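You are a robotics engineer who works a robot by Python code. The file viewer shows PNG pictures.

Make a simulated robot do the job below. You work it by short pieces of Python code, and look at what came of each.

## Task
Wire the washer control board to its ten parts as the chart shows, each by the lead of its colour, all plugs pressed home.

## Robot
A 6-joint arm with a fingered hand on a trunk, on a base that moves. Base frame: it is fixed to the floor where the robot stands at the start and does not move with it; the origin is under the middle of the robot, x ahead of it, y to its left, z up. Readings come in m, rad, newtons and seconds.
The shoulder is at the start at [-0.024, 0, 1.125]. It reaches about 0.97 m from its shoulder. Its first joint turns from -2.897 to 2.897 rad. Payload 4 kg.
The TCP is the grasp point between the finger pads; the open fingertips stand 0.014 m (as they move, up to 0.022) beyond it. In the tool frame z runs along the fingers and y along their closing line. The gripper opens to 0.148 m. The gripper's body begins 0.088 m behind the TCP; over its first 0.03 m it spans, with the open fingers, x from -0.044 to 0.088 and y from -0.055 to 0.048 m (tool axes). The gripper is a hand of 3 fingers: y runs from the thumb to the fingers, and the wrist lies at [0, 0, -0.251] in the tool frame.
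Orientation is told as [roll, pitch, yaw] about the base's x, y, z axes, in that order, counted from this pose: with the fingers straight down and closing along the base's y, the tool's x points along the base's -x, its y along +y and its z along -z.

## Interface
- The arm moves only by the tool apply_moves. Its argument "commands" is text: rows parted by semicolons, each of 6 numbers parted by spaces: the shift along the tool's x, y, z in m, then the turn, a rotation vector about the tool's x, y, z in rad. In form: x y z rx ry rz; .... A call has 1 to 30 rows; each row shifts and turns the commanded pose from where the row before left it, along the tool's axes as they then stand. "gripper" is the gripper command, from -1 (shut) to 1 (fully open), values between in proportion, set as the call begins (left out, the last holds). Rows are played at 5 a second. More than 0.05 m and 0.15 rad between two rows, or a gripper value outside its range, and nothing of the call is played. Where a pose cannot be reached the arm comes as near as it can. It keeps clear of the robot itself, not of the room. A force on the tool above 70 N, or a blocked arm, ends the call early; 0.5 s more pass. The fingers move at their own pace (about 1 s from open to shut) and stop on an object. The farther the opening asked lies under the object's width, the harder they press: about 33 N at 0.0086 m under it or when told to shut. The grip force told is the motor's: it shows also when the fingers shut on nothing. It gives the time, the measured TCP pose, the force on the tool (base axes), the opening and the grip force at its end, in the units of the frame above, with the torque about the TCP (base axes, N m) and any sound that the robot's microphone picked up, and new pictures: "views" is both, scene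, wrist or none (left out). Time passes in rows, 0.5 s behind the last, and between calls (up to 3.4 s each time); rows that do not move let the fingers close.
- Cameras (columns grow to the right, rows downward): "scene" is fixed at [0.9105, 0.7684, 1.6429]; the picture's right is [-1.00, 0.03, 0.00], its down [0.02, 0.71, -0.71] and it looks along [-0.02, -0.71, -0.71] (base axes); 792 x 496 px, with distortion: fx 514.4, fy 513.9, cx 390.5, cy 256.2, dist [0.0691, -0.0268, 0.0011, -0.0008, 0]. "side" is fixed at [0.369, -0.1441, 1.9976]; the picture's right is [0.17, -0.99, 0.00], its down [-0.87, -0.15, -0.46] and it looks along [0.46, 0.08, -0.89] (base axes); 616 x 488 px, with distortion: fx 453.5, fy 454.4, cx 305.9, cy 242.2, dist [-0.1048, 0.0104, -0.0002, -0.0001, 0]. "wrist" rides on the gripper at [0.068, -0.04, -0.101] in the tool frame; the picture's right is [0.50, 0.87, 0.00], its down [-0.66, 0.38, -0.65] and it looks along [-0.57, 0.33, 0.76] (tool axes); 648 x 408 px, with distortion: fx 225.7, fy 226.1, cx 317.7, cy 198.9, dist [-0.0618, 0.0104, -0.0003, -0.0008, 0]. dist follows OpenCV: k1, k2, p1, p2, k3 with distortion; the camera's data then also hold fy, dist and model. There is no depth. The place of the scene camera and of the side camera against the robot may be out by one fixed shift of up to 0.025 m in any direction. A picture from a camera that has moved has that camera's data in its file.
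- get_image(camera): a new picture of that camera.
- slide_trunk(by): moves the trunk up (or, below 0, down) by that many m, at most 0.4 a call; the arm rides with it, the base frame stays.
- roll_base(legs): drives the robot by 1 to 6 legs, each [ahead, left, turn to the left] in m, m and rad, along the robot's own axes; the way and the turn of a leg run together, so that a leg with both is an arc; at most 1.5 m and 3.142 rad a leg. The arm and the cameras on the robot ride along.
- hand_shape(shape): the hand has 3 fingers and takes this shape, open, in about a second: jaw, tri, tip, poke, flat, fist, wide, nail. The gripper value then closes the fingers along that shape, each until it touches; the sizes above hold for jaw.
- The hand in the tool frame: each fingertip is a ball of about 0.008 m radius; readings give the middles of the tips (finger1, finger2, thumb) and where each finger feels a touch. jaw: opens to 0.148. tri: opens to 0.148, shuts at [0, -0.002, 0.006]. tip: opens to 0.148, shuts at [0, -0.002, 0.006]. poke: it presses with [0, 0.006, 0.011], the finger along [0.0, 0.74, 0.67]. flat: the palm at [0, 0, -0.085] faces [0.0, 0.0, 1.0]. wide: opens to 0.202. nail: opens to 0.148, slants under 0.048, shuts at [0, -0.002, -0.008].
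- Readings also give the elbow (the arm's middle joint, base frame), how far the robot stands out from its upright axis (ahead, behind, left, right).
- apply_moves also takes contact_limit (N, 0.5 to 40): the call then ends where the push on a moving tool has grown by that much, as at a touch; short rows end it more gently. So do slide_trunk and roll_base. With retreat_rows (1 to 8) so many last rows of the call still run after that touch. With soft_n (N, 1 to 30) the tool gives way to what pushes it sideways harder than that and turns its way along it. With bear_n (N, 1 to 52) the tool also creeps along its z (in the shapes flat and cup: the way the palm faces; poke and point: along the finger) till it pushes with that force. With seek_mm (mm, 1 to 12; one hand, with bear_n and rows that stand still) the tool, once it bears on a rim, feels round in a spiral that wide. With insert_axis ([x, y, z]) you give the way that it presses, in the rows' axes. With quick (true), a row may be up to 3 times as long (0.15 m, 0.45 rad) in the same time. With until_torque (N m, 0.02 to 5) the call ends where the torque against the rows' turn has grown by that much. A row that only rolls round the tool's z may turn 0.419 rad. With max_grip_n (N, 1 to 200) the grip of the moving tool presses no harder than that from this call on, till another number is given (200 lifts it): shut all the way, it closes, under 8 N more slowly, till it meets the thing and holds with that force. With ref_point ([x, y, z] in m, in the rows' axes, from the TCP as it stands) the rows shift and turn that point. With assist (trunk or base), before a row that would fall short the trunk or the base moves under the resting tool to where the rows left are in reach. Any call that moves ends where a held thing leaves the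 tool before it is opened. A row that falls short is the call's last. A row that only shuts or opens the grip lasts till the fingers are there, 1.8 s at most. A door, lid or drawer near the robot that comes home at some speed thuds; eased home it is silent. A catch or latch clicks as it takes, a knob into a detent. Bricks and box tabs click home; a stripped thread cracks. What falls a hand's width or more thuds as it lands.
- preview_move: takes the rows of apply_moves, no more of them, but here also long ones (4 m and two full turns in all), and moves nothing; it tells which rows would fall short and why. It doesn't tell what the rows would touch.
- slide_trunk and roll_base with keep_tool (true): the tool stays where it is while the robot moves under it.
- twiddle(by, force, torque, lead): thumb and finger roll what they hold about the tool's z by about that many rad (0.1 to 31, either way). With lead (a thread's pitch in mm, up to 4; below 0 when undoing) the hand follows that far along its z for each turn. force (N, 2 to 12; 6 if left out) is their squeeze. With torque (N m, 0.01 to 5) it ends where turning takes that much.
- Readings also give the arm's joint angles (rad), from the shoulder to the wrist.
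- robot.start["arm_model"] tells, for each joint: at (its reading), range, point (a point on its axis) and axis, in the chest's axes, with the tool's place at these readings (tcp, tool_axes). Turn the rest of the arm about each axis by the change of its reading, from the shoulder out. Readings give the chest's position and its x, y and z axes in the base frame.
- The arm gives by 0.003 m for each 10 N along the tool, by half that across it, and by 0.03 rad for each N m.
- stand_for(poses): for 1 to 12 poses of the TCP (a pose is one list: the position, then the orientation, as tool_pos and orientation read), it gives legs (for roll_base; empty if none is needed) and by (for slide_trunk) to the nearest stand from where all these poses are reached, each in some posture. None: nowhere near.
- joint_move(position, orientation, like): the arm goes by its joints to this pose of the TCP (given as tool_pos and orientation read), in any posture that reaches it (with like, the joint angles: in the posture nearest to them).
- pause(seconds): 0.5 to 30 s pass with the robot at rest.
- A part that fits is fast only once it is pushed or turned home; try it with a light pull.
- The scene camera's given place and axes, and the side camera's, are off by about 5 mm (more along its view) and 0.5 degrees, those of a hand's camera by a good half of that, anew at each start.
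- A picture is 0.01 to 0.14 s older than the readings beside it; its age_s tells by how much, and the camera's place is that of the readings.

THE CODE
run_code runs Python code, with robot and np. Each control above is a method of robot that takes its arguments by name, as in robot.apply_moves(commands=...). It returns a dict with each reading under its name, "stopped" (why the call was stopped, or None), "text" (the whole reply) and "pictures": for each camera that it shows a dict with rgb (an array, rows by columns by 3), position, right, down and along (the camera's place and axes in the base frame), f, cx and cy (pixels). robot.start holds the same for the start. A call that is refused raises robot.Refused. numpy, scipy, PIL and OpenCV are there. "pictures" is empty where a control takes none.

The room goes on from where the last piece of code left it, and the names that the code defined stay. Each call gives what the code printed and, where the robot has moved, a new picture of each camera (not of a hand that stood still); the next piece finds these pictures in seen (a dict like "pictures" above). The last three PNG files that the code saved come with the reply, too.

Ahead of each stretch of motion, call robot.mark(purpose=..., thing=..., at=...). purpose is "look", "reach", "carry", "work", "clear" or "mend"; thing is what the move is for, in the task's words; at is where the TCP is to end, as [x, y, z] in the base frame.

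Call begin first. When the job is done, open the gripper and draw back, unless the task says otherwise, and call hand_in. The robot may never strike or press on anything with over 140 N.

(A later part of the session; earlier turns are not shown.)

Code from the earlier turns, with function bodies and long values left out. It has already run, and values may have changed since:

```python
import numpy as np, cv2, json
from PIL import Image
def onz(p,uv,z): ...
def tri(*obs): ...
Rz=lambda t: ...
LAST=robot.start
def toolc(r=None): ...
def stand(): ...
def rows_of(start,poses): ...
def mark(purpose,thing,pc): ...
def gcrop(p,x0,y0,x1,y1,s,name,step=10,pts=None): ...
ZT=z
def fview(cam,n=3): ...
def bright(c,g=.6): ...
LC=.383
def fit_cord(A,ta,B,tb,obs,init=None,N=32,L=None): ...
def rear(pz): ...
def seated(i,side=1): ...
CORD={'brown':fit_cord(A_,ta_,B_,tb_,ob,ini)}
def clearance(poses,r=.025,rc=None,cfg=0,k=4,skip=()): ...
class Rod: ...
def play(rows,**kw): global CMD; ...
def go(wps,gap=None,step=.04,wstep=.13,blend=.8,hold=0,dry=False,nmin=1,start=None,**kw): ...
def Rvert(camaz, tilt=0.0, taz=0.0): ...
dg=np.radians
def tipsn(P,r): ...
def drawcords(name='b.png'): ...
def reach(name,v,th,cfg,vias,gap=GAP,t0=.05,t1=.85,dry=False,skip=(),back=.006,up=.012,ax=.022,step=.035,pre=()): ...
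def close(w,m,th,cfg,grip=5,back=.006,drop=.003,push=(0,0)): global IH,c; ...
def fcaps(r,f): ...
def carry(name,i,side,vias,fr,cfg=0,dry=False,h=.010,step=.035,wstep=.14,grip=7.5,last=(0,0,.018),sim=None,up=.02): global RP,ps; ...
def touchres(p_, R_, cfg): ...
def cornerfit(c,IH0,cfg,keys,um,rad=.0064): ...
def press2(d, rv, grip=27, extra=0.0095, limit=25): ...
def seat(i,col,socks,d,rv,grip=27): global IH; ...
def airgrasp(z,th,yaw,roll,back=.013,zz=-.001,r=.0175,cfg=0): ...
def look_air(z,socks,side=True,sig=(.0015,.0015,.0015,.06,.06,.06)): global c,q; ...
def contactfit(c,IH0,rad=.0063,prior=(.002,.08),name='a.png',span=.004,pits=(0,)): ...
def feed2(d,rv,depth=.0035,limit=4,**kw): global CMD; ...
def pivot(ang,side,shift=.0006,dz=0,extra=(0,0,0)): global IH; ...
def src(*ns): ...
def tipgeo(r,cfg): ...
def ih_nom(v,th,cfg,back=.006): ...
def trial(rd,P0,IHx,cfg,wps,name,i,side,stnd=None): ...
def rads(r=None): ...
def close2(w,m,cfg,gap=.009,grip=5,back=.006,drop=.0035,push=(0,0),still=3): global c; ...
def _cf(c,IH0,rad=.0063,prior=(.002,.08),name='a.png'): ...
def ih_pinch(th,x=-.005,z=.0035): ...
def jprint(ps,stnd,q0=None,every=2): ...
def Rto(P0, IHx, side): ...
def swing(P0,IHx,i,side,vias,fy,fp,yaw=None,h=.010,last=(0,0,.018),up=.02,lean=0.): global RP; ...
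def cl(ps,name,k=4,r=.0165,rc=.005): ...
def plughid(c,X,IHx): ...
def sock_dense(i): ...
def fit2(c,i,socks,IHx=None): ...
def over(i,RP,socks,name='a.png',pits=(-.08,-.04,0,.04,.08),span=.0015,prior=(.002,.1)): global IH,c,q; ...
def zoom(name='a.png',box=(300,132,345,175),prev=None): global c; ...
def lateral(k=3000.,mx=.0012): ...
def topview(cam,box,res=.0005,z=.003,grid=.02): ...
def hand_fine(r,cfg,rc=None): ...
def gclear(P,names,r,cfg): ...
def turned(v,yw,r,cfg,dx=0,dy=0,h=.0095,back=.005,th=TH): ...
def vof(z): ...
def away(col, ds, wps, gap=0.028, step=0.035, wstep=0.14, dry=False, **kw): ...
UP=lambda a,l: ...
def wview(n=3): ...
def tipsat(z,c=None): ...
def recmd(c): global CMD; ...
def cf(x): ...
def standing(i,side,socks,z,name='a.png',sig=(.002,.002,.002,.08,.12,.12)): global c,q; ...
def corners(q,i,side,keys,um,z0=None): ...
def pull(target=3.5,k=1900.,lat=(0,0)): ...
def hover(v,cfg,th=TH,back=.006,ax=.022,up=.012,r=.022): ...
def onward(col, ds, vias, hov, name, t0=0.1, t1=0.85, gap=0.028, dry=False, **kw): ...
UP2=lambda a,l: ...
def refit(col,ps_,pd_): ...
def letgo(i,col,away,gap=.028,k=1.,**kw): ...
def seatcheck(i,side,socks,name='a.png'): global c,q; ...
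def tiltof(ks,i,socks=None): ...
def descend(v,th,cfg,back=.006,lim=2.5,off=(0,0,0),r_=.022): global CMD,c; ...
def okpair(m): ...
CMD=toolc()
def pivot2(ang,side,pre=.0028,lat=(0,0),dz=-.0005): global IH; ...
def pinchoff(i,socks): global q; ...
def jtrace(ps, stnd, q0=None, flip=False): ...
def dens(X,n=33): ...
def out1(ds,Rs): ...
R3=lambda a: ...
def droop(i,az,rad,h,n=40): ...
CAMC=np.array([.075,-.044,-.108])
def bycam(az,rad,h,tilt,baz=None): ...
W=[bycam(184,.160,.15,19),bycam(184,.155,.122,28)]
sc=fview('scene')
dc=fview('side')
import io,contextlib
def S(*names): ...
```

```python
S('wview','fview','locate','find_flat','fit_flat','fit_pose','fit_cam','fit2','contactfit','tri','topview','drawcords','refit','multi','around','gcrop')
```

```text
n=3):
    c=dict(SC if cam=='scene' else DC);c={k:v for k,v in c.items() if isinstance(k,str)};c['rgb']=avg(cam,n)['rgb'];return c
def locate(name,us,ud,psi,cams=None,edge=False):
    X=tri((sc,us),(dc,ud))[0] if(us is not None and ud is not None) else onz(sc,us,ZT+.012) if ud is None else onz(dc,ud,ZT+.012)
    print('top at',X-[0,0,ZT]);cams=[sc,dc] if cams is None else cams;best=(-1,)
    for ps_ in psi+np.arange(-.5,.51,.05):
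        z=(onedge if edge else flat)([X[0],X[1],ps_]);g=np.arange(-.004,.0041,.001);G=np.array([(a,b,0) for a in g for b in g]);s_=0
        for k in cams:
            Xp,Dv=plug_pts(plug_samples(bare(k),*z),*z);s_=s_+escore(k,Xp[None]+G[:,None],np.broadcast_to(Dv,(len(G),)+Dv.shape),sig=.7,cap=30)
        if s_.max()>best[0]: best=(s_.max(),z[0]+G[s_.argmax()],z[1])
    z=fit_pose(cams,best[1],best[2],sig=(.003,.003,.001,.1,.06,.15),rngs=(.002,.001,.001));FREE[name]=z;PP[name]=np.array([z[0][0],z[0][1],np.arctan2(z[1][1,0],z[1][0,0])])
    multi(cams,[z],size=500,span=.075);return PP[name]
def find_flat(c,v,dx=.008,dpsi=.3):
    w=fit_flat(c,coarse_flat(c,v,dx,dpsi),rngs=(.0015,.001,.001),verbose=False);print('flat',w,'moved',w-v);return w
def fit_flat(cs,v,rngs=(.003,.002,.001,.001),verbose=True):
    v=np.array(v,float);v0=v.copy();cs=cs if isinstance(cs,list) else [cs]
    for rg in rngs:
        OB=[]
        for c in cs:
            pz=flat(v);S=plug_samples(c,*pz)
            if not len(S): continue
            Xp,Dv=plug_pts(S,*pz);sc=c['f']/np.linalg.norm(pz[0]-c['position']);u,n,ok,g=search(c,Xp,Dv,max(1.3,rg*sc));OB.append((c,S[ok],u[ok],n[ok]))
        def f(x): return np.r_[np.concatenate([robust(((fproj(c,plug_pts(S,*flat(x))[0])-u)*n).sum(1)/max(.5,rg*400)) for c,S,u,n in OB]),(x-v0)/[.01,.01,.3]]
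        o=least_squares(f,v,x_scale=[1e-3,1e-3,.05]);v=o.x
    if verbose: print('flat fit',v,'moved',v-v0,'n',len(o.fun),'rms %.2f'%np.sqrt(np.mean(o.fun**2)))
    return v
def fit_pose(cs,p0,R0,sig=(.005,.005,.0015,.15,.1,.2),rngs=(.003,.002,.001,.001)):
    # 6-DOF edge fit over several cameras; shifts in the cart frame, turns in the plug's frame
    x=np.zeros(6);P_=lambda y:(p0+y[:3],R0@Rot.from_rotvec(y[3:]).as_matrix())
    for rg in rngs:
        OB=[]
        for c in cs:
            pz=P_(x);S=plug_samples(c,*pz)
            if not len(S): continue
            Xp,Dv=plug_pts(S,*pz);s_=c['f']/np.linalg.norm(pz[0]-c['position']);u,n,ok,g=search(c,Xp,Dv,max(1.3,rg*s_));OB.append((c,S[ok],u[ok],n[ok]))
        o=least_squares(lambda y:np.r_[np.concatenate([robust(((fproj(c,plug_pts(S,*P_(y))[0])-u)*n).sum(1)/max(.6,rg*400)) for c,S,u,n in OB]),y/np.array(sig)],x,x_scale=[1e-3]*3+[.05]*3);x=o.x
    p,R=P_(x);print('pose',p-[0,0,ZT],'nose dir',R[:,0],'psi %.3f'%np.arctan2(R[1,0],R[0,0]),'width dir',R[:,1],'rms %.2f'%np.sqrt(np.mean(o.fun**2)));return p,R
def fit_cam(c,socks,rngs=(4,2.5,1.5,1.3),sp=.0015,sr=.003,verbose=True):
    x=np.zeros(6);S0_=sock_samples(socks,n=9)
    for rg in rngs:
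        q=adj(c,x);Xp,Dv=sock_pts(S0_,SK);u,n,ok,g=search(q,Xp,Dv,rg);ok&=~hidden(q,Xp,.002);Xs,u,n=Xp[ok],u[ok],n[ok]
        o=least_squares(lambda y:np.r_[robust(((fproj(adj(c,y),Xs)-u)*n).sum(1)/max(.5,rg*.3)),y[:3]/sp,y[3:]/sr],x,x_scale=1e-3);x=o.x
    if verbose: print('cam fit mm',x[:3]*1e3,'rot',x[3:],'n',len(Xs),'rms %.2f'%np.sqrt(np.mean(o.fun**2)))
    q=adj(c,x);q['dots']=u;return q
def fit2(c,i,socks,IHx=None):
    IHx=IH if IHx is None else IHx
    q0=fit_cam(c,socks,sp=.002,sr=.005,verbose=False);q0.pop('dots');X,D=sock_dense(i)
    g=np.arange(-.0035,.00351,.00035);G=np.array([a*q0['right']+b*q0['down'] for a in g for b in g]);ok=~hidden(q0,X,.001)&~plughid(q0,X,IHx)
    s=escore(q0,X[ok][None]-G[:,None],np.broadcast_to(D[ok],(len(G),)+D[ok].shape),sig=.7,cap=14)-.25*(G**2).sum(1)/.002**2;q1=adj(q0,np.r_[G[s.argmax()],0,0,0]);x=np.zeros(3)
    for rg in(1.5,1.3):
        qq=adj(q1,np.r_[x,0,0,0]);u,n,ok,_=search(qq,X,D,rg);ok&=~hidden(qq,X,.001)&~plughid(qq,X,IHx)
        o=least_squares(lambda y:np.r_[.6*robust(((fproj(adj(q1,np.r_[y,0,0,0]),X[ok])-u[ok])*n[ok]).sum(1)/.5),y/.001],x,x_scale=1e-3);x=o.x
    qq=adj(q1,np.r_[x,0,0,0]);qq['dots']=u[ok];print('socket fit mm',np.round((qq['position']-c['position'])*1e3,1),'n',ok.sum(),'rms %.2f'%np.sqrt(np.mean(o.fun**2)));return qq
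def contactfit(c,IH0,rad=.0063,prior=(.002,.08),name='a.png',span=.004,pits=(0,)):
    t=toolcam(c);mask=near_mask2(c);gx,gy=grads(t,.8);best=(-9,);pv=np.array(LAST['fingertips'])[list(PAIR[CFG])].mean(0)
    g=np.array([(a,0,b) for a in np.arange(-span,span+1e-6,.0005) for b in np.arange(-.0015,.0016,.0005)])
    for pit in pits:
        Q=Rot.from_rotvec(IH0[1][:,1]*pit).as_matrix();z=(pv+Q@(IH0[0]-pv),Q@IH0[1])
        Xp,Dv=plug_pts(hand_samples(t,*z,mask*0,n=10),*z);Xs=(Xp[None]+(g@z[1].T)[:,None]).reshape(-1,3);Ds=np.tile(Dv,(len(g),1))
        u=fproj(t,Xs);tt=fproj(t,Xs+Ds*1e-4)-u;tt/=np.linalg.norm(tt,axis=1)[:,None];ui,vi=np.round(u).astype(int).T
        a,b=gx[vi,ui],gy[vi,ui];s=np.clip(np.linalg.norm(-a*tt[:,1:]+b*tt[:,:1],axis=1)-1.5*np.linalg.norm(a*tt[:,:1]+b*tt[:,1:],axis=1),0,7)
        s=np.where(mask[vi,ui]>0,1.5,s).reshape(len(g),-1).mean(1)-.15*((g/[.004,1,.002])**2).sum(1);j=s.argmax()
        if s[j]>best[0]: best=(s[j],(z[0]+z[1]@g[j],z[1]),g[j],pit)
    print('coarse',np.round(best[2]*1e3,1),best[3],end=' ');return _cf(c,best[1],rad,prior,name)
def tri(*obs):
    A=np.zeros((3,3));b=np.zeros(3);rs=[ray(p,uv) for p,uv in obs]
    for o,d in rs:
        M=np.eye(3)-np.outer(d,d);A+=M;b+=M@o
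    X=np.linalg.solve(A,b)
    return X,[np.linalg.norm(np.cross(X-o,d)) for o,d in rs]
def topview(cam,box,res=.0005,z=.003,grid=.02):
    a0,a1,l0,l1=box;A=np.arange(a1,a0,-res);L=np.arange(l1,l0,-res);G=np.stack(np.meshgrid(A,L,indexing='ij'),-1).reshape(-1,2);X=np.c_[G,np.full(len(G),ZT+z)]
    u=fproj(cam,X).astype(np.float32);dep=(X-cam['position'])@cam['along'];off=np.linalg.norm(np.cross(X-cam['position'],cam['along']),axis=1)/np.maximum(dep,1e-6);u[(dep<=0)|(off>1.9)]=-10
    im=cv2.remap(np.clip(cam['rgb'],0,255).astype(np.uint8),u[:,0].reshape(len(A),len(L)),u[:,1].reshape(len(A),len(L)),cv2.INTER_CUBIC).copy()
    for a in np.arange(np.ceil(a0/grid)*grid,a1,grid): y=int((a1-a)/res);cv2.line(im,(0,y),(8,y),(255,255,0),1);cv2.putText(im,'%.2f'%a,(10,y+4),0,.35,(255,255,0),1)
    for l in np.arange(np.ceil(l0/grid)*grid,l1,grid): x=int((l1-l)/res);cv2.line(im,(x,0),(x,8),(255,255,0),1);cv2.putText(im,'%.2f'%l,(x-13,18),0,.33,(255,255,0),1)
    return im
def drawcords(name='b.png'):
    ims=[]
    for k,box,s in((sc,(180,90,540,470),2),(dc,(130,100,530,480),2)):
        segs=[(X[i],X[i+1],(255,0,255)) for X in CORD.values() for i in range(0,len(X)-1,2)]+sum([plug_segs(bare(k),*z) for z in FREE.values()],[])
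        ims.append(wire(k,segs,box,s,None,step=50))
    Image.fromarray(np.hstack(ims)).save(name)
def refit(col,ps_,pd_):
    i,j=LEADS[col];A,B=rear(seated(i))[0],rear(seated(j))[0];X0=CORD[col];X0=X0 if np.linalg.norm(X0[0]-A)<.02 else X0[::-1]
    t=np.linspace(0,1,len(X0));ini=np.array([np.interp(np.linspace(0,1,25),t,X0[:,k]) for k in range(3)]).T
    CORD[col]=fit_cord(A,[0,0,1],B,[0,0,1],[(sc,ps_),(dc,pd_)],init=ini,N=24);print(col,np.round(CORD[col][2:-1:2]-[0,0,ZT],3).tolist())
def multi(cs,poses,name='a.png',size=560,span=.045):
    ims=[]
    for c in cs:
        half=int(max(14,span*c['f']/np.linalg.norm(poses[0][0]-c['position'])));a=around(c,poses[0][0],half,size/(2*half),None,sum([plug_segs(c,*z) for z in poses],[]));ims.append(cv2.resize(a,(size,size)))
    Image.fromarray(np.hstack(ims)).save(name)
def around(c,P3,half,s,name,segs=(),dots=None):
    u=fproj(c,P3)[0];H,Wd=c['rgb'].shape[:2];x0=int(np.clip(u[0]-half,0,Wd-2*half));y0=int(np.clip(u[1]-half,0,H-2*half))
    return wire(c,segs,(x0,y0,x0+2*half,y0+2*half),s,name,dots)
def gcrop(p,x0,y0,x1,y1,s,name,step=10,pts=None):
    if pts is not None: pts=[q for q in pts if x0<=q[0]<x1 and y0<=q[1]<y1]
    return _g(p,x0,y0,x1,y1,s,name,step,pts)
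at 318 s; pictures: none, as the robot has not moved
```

```python
S('wview','hand_pts','show','obstacles','rear','Rgrasp','pinch_pt','onedge','flat')
sc=fview('scene');dc=fview('side');c=wview(3)
a=gcrop(dict(sc,rgb=bright(sc,.8)),280,190,440,370,5,None,10);b=gcrop(dict(dc,rgb=bright(dc,.8)),140,130,300,310,5,None,10)
Image.fromarray(np.hstack([a,b])).save('a.png')
Image.fromarray(cv2.resize(np.clip(bright(c,.8),0,255).astype(np.uint8),None,fx=2,fy=2,interpolation=cv2.INTER_CUBIC)).save('b.png')
Image.fromarray(np.hstack([np.clip(sc['rgb'],0,255).astype(np.uint8)[:488],np.clip(dc['rgb'],0,255).astype(np.uint8)])).save('c.png')
print(toolc()[0]-[0,0,ZT],toolc()[1],stand(),LAST['joint angles'],CAMC)
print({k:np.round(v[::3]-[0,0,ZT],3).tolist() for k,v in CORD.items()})
```

```text
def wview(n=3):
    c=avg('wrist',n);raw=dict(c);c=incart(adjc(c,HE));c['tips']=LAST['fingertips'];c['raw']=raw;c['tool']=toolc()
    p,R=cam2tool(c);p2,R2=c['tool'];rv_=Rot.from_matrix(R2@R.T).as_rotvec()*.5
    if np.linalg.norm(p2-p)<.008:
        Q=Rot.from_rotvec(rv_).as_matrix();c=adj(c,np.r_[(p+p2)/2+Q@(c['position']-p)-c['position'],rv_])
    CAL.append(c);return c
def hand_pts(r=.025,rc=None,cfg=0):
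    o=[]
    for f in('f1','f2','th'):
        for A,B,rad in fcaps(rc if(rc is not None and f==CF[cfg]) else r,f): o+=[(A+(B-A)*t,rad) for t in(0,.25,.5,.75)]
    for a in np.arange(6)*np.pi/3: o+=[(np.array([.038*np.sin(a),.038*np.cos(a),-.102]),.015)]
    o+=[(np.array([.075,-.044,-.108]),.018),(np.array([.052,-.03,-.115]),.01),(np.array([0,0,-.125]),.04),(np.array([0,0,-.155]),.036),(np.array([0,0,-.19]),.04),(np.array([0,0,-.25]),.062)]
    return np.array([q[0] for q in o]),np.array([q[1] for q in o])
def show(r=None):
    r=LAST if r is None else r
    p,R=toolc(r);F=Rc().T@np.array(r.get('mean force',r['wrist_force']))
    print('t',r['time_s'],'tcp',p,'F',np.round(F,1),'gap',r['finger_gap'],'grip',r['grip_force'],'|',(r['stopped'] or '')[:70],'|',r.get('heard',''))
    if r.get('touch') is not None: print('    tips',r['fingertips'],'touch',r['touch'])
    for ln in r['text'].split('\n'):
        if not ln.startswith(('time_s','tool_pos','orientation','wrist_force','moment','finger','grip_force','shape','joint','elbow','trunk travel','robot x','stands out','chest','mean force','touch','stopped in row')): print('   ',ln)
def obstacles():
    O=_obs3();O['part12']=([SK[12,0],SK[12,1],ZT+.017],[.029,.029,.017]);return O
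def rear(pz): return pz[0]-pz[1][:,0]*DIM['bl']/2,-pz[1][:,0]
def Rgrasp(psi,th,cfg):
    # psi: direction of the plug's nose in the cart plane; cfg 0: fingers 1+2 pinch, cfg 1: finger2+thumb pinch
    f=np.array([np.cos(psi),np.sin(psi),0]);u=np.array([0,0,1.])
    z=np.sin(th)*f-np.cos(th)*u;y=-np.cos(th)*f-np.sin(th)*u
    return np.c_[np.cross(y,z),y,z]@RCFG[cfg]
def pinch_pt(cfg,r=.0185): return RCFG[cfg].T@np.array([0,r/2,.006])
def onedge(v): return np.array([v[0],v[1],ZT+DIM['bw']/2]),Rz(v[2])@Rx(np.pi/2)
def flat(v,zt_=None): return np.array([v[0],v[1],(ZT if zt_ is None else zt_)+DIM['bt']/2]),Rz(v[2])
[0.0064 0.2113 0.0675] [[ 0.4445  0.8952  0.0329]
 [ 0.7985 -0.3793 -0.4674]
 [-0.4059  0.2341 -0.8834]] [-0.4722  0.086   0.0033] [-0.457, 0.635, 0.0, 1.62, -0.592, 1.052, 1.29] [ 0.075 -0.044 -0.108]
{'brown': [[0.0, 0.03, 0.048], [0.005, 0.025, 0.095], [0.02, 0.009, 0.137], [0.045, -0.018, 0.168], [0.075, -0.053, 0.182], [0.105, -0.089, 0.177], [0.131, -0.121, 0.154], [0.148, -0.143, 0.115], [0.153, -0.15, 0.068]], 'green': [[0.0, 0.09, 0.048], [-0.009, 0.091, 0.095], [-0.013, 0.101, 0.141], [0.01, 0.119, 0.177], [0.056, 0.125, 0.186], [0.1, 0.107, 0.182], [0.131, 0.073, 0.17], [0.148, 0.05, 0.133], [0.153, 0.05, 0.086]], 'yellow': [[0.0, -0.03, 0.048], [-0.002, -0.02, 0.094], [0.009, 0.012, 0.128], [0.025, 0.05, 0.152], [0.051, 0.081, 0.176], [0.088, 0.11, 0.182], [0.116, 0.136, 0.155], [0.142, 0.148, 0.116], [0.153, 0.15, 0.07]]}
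at 318 s; pictures: a.png, b.png, c.png
```

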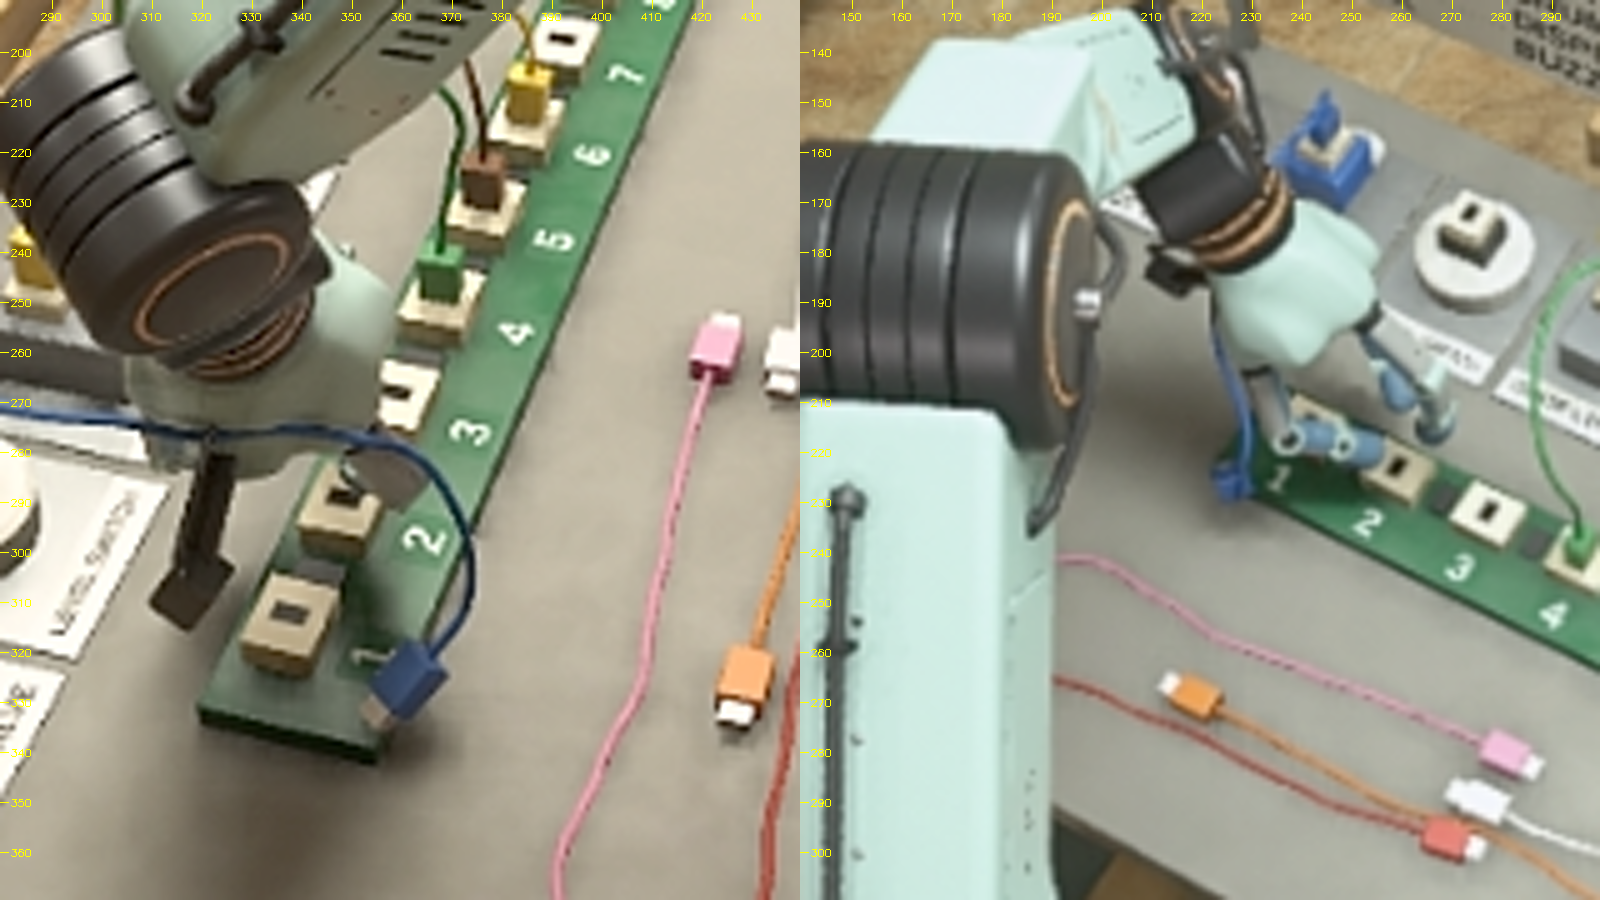

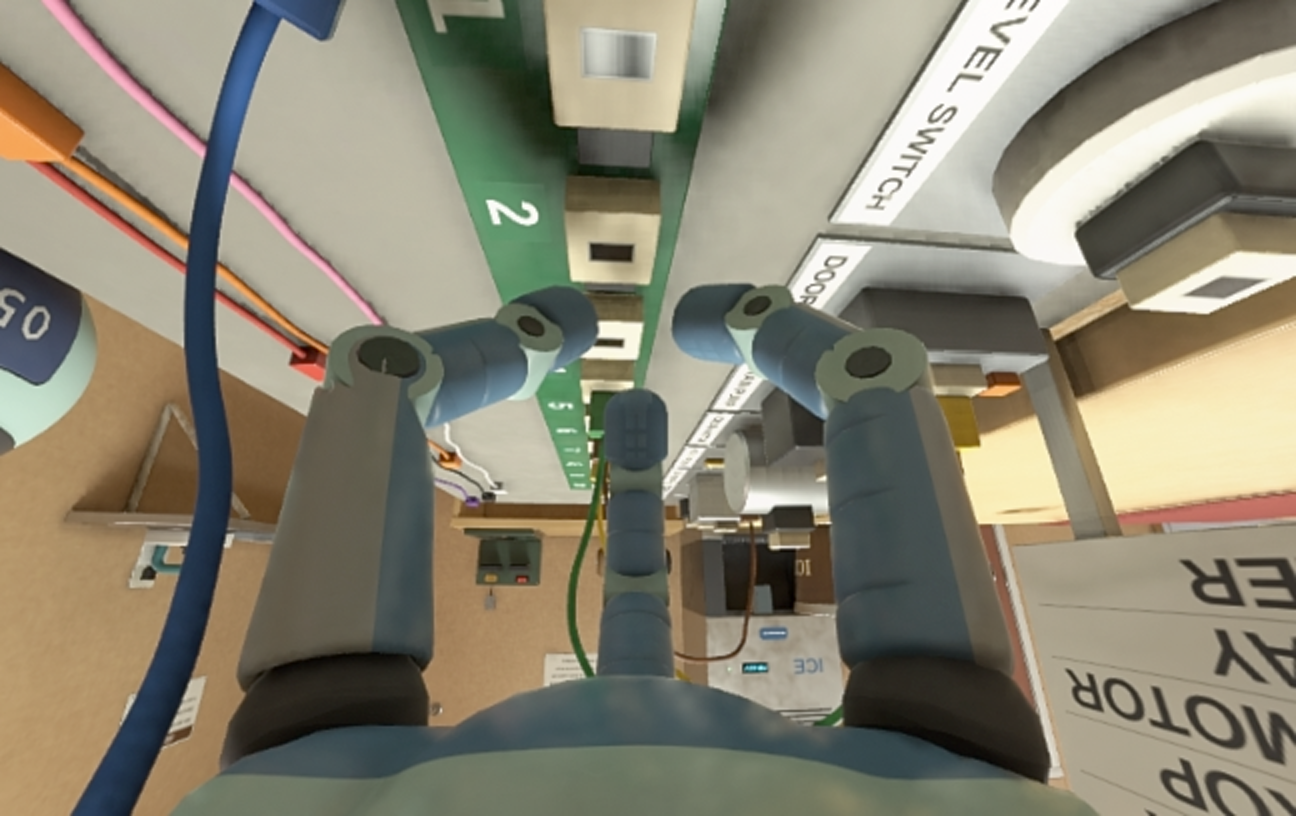

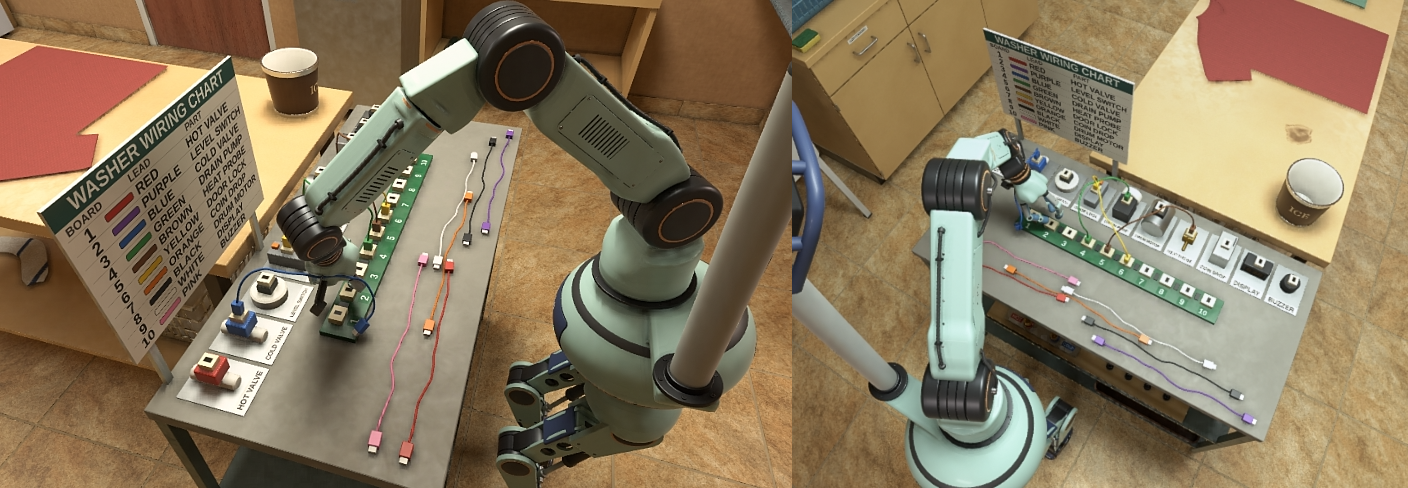

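```python
print(tri((sc,(361,325)),(dc,(226,226)))[0]-[0,0,ZT],tri((sc,(361,325)),(dc,(226,226)))[1])
p,R=CMD;print(p-[0,0,ZT])
def tp(a,l,h,tilt,az=94): return np.array([a,l,ZT+h]),Rvert(dg(az),dg(tilt),dg(az))
W=[tp(.002,.185,.062,36),tp(-.02,.15,.062,38),tp(-.055,.135,.07,34)]
ps=go(W,dry=True,step=.014,wstep=.07)
for p,R in ps: print(np.round(p-[0,0,ZT],3),'cam',np.round(p+R@CAMC-[0,0,ZT],3),'root',np.round(p+R@[.04,-.023,-.118]-[0,0,ZT],3))
print(clearance(ps,r=.021,cfg=1,k=6))
```

```text
[-0.0528  0.2866  0.0264] [np.float64(0.000478639720215657), np.float64(0.0004786397202154902)]
[0.0082 0.2121 0.0675]
9 rows margin 0.64 reach 0.554 jump 0.06
[0.007 0.206 0.066] cam [-0.003  0.334  0.116] root [-0.     0.304  0.145]
[0.004 0.193 0.064] cam [-0.006  0.325  0.105] root [-0.004  0.296  0.136]
[-0.001  0.18   0.062] cam [-0.011  0.314  0.098] root [-0.009  0.287  0.13 ]
[-0.008  0.169  0.062] cam [-0.018  0.303  0.096] root [-0.016  0.276  0.129]
[-0.016  0.157  0.062] cam [-0.026  0.292  0.095] root [-0.023  0.266  0.127]
[-0.025  0.149  0.063] cam [-0.035  0.283  0.096] root [-0.032  0.257  0.129]
[-0.037  0.143  0.066] cam [-0.047  0.276  0.102] root [-0.044  0.249  0.134]
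[-0.049  0.138  0.069] cam [-0.059  0.27   0.108] root [-0.056  0.242  0.139]
[-0.055  0.135  0.07 ] cam [-0.065  0.267  0.111] root [-0.062  0.239  0.142]
[((17.2, 4, 0), 'sock2'), ((18.3, 2, 0), 'sock1'), ((22.8, 6, 20), 'cord green'), ((30.2, 3, 24), 'board'), ((33.2, 5, 12), 'plug3'), ((41.7, 0, 28), 'sock0')]
at 318 s; pictures: none, as the robot has not moved
```

```python
S('fit_cord','ray')
a=gcrop(dict(sc,rgb=bright(sc,.8)),220,250,390,350,8,'a.png',10)
```

```text
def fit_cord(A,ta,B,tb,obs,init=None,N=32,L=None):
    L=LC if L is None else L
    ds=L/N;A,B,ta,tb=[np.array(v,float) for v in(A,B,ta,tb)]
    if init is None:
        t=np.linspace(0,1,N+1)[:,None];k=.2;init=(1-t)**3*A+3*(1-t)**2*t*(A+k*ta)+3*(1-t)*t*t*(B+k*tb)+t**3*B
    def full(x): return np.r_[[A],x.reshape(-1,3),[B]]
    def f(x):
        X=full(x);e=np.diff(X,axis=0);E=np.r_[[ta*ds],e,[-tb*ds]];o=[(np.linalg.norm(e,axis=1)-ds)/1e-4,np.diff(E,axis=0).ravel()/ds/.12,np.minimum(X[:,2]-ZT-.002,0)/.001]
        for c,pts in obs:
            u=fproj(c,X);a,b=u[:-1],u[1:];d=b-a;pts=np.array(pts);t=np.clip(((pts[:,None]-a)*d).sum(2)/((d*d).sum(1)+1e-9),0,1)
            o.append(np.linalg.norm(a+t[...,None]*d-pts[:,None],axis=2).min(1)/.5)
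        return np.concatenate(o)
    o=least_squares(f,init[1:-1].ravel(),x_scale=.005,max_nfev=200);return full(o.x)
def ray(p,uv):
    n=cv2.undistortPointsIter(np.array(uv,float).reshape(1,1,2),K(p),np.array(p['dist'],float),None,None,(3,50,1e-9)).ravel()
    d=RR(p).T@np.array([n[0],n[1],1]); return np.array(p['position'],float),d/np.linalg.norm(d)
at 318 s; pictures: a.png
```

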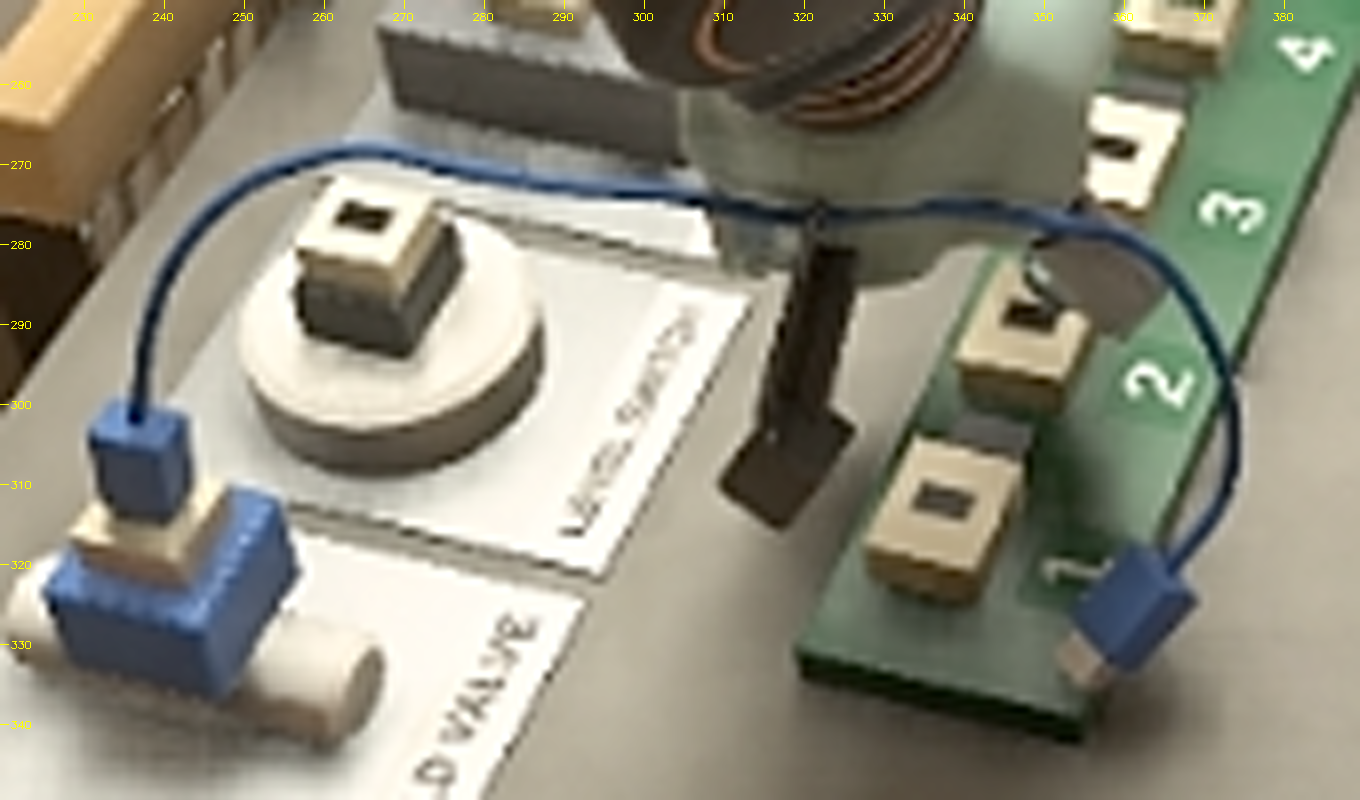

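```python
ps_=[(237.5,295),(239,285),(244,276),(252,270.5),(264,268),(280,271),(300,274),(315,276),(325,276.5),(340,275),(355,277.5),(364,282),(370,290),(373.5,300),(373.5,309),(370,316)]
pd_=[(228,222),(229,213),(227,207),(224,201),(222,193),(222,187)]
pw_=[(130,10),(115,45),(104,100),(100,150),(105,210),(106,260),(95,310),(72,365),(55,400)]
nose_=onz(sc,(354.5,333),ZT+.011);rear_=tri((sc,(365.5,320.5)),(c,(133,5)));print(nose_-[0,0,ZT],rear_[0]-[0,0,ZT],rear_[1])
B=rear_[0];tb=B-nose_;print(np.linalg.norm(tb));tb/=np.linalg.norm(tb);print(tb)
A=rear(seated(11))[0]
X=fit_cord(A,[0,0,1],B,tb,[(sc,ps_),(dc,pd_),(c,pw_)],N=24);print(np.round(X-[0,0,ZT],3).tolist());CORD['blue']=X;drawcords('b.png');print(LC)
```

```text
[-0.0423  0.2963  0.011 ] [-0.0594  0.28    0.035 ] [np.float64(0.0005111053801371274), np.float64(0.0005111053801371493)]
0.033676460045237964
[-0.5072 -0.4833  0.7136]
[[0.153, 0.35, 0.089], [0.15, 0.346, 0.104], [0.147, 0.34, 0.118], [0.142, 0.333, 0.132], [0.135, 0.327, 0.144], [0.123, 0.32, 0.153], [0.108, 0.316, 0.158], [0.093, 0.314, 0.16], [0.077, 0.313, 0.16], [0.061, 0.312, 0.16], [0.045, 0.311, 0.16], [0.029, 0.309, 0.16], [0.013, 0.307, 0.16], [-0.003, 0.303, 0.159], [-0.017, 0.297, 0.158], [-0.03, 0.289, 0.153], [-0.041, 0.28, 0.145], [-0.047, 0.27, 0.134], [-0.052, 0.263, 0.121], [-0.058, 0.259, 0.106], [-0.065, 0.259, 0.092], [-0.069, 0.262, 0.077], [-0.07, 0.266, 0.061], [-0.067, 0.272, 0.047], [-0.059, 0.28, 0.035]]
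0.383
at 318 s; pictures: b.png
```

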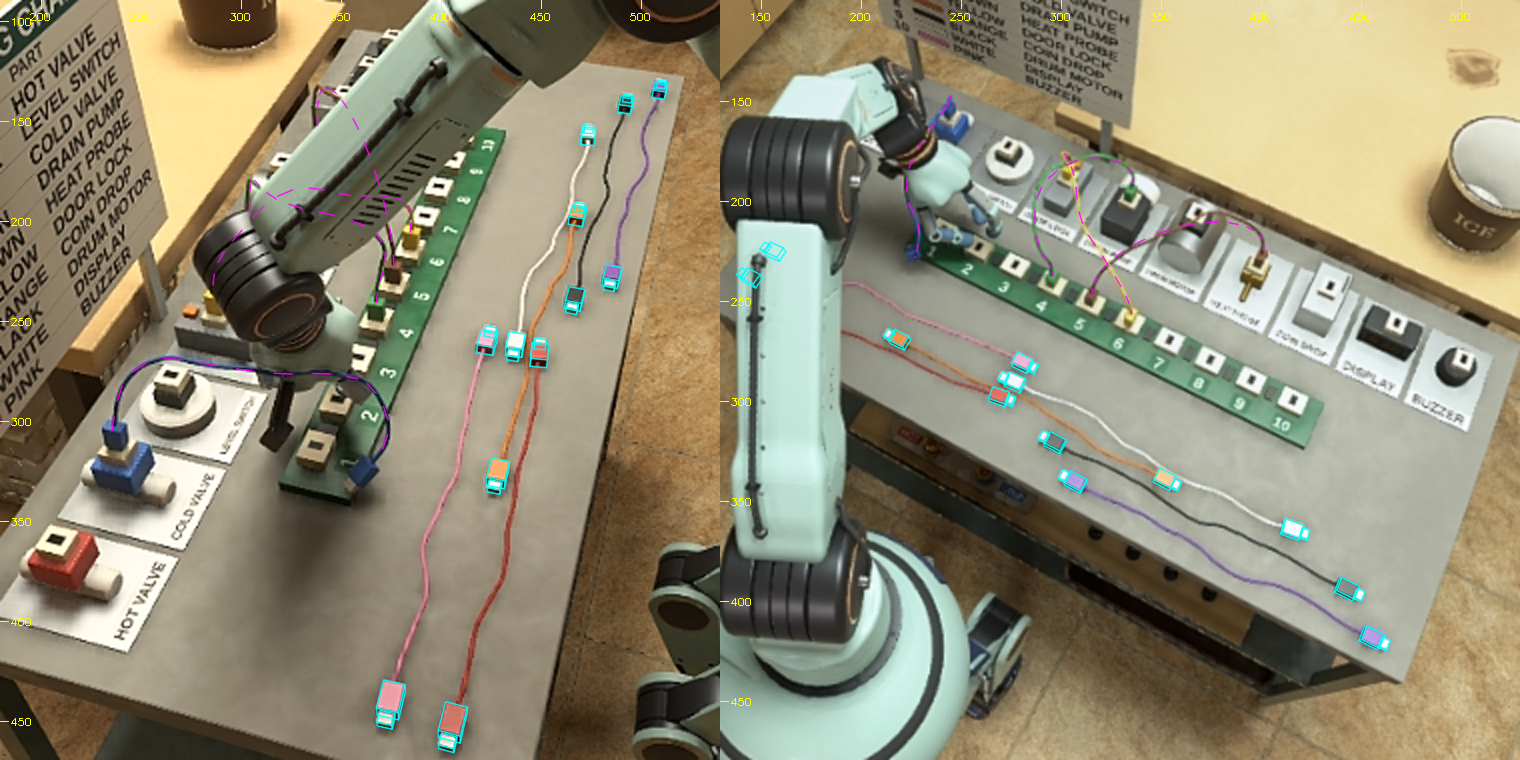

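```python
try: S('Rod')
except Exception as e: print(e)
S('sim_first','rod_free','sim_second','arch','src')
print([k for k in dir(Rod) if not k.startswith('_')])
```

```text
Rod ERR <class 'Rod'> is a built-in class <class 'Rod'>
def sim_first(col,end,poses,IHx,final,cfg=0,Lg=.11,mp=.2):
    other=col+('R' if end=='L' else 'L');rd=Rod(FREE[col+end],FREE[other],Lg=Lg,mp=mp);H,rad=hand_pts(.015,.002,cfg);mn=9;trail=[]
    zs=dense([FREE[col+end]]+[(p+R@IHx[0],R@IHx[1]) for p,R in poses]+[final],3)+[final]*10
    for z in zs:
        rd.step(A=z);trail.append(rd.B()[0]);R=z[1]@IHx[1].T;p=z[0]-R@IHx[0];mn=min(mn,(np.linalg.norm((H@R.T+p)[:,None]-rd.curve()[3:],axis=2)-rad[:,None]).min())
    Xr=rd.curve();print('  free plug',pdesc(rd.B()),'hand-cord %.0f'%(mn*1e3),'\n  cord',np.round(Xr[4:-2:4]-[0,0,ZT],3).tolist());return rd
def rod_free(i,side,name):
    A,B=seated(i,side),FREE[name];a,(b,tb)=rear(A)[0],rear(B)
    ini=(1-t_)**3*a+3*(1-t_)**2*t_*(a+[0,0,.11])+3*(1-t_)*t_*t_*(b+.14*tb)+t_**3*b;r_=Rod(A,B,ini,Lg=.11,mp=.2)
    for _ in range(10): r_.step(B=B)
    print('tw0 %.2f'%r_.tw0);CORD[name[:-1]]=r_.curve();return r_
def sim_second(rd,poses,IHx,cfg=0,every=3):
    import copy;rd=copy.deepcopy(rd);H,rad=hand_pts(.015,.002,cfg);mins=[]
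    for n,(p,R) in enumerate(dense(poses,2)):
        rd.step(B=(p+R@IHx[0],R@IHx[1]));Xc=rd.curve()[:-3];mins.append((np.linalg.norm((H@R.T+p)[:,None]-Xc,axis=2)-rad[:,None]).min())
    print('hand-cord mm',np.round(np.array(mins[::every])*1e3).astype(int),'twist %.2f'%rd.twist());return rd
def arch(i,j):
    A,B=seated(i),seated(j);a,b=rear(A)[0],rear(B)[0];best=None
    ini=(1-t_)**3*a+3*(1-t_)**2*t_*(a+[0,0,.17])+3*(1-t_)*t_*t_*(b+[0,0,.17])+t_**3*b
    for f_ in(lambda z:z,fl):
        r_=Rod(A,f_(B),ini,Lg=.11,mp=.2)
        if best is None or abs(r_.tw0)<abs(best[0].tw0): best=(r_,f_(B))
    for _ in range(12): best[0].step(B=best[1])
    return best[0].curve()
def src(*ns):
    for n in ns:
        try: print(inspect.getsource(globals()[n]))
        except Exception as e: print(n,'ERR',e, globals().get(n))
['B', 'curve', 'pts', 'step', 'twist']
at 318 s; pictures: none, as the robot has not moved
```

```python
W=[tp(.002,.187,.062,36,88),tp(-.025,.158,.062,37,68),tp(-.062,.145,.068,34,47)]
ps=go(W,dry=True,step=.014,wstep=.09)
for p,R in ps: print(np.round(p-[0,0,ZT],3),'cam',np.round(p+R@CAMC-[0,0,ZT],3),clearance([(p,R)],r=.021,cfg=1,k=3))
jprint(ps,stand(),every=4)
```

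```text
11 rows margin 0.70 reach 0.571 jump 0.07
[0.007 0.206 0.066] cam [0.001 0.335 0.116] [((-4.3, 0, 44), 'cord blue'), ((21.9, 0, 24), 'sock1'), ((35.0, 0, 0), 'board')]
[0.003 0.193 0.063] cam [0.004 0.326 0.104] [((-2.2, 0, 44), 'cord blue'), ((18.9, 0, 24), 'sock1'), ((31.9, 0, 0), 'board')]
[-0.002  0.183  0.062] cam [0.009 0.317 0.098] [((2.7, 0, 45), 'cord blue'), ((18.2, 0, 24), 'sock1'), ((24.1, 0, 0), 'sock2')]
[-0.009  0.176  0.062] cam [0.014 0.308 0.097] [((6.7, 0, 39), 'cord blue'), ((19.2, 0, 0), 'sock2'), ((21.4, 0, 24), 'sock1')]
[-0.016  0.168  0.062] cam [0.019 0.298 0.097] [((10.6, 0, 39), 'cord blue'), ((17.2, 0, 0), 'sock2'), ((26.5, 0, 24), 'sock1')]
[-0.023  0.161  0.062] cam [0.023 0.287 0.096] [((14.8, 0, 39), 'cord blue'), ((17.3, 0, 0), 'sock2'), ((30.4, 0, 0), 'board')]
[-0.031  0.156  0.063] cam [0.026 0.278 0.098] [((18.2, 0, 0), 'sock2'), ((18.3, 0, 39), 'cord blue'), ((31.2, 0, 24), 'board')]
[-0.04   0.153  0.064] cam [0.027 0.269 0.101] [((20.5, 0, 0), 'sock2'), ((21.3, 0, 39), 'cord blue'), ((32.8, 0, 0), 'board')]
[-0.049  0.15   0.066] cam [0.028 0.259 0.104] [((25.1, 0, 1), 'sock2'), ((25.2, 0, 39), 'cord blue'), ((33.6, 0, 36), 'cord green')]
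[-0.058  0.147  0.067] cam [0.028 0.248 0.107] [((26.9, 0, 36), 'cord green'), ((29.8, 0, 39), 'cord blue'), ((30.0, 0, 2), 'sock2')]
[-0.062  0.145  0.068] cam [0.028 0.242 0.109] [((23.9, 0, 36), 'cord green'), ((32.1, 0, 4), 'sock2'), ((32.4, 0, 39), 'cord blue')]
[0.007 0.206 0.066] [-0.46  0.66  0.    1.59 -0.61  1.09  1.32] 0.92
[-0.016  0.168  0.062] [-0.41  0.72  0.    1.54 -0.56  1.26  1.52] 0.75
[-0.049  0.15   0.066] [-0.33  0.69  0.    1.57 -0.4   1.31  1.7 ] 0.70
[-0.062  0.145  0.068] [-0.3   0.66  0.    1.6  -0.33  1.3   1.76] 0.71
at 318 s; pictures: none, as the robot has not moved
```

```python
mark('mend','blue lead',ps[-1][0]);EX=ps
r=play(rows_of(CMD,ps[:6]),contact_limit=3)
def both(name='a.png',b1=(225,215,415,375),b2=(140,130,330,290),s=4):
    global sc,dc
    sc=fview('scene');dc=fview('side')
    Image.fromarray(np.hstack([gcrop(dict(sc,rgb=bright(sc,.8)),*b1,s,None,10),gcrop(dict(dc,rgb=bright(dc,.8)),*b2,s,None,10)])).save(name)
both()
```

```text
t 321.2 tcp [-0.0228  0.1582  0.9214] F [-0.2  0.5 -0.3] gap 0.0269 grip 0.0 |  | 
    off command mm [-0.1 -2.8 -0.5]
at 321 s; pictures: scene, wrist, side, a.png
```

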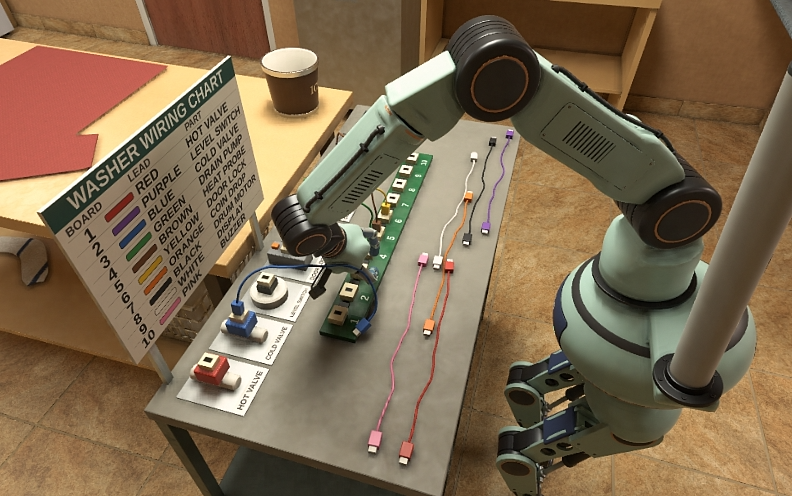

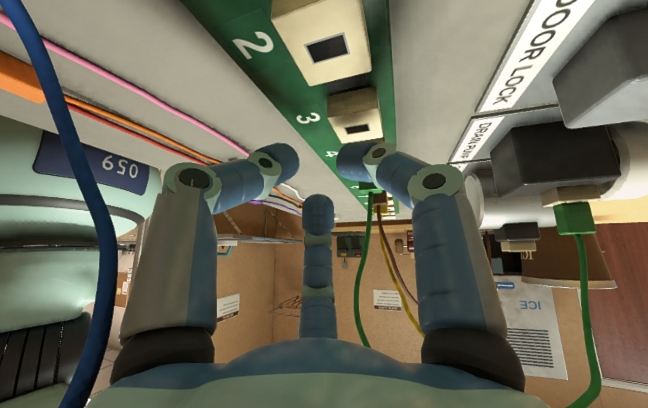

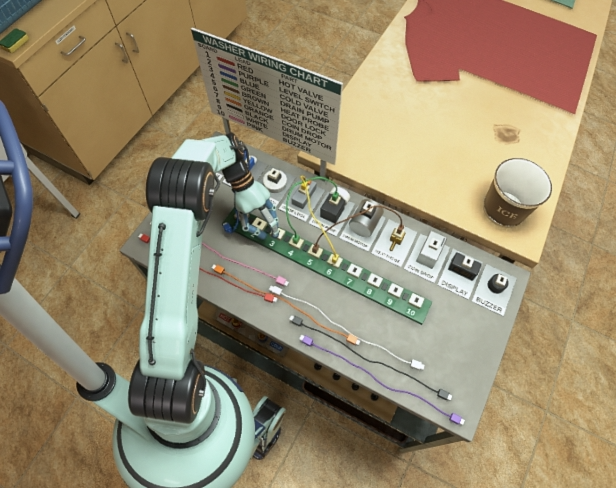

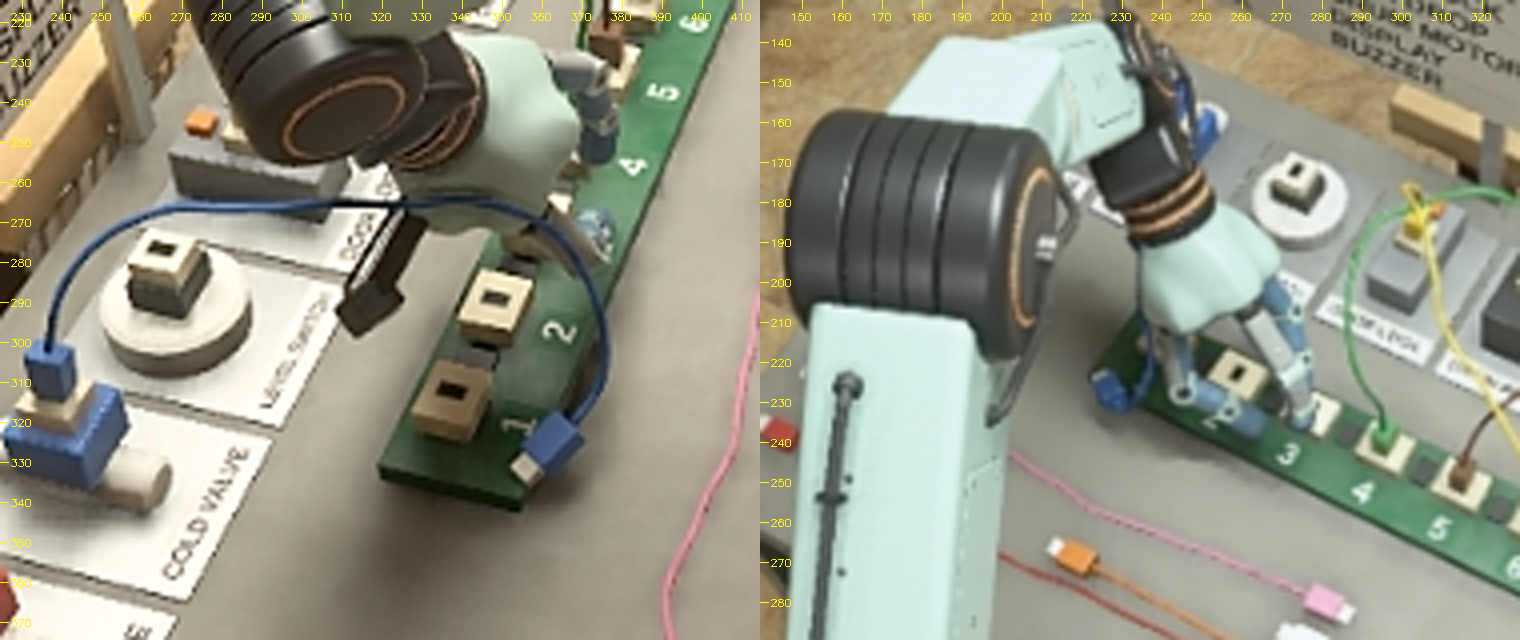

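```python
ps_=[(237.5,295),(239,286),(244,276),(253,269),(266,266),(285,266),(305,265.5),(322,265),(340,264.5),(352,266),(364,273),(372,285),(376,298),(375.5,309),(371,317)]
pd_=[(233,227),(236,220),(237,213),(236,207)]
c=wview(3);pw_=[(22,20),(45,70),(72,145),(95,195),(108,235),(108,290),(97,345),(78,395)]
pl=tri((sc,(363,326)),(dc,(227,227)));print(pl[0]-[0,0,ZT],pl[1])
B=tri((sc,(368,321)),(dc,(231,229)))[0];nose_=onz(sc,(354.5,333),ZT+.011);tb=(B-nose_)/np.linalg.norm(B-nose_);print(B-[0,0,ZT],tb)
X=fit_cord(A,[0,0,1],B,tb,[(sc,ps_),(dc,pd_),(c,pw_)],N=24,init=CORD['blue']);print(np.round(X-[0,0,ZT],3).tolist());CORD['blue']=X
p0,R0=CMD
for sg in(1,-1):
    R1=R0@Rz(sg*dg(65));print(sg,np.round(p0+R1@CAMC-[0,0,ZT],3))
```

```text
[-0.0542  0.2842  0.0221] [np.float64(0.0011303036393237455), np.float64(0.0011303036393237628)]
[-0.057   0.2702  0.0228] [-0.4582 -0.8099  0.3661]
[[0.153, 0.35, 0.089], [0.151, 0.343, 0.103], [0.149, 0.335, 0.117], [0.145, 0.325, 0.129], [0.137, 0.315, 0.138], [0.126, 0.306, 0.144], [0.111, 0.299, 0.146], [0.096, 0.293, 0.146], [0.081, 0.288, 0.146], [0.066, 0.283, 0.145], [0.051, 0.278, 0.145], [0.036, 0.272, 0.144], [0.021, 0.267, 0.144], [0.006, 0.261, 0.143], [-0.009, 0.255, 0.142], [-0.023, 0.251, 0.137], [-0.036, 0.247, 0.129], [-0.044, 0.24, 0.117], [-0.051, 0.236, 0.103], [-0.057, 0.236, 0.088], [-0.064, 0.242, 0.075], [-0.069, 0.247, 0.06], [-0.07, 0.254, 0.046], [-0.066, 0.263, 0.033], [-0.057, 0.27, 0.023]]
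1 [0.084 0.223 0.126]
-1 [-0.065  0.276  0.127]
at 321 s; pictures: none, as the robot has not moved
```

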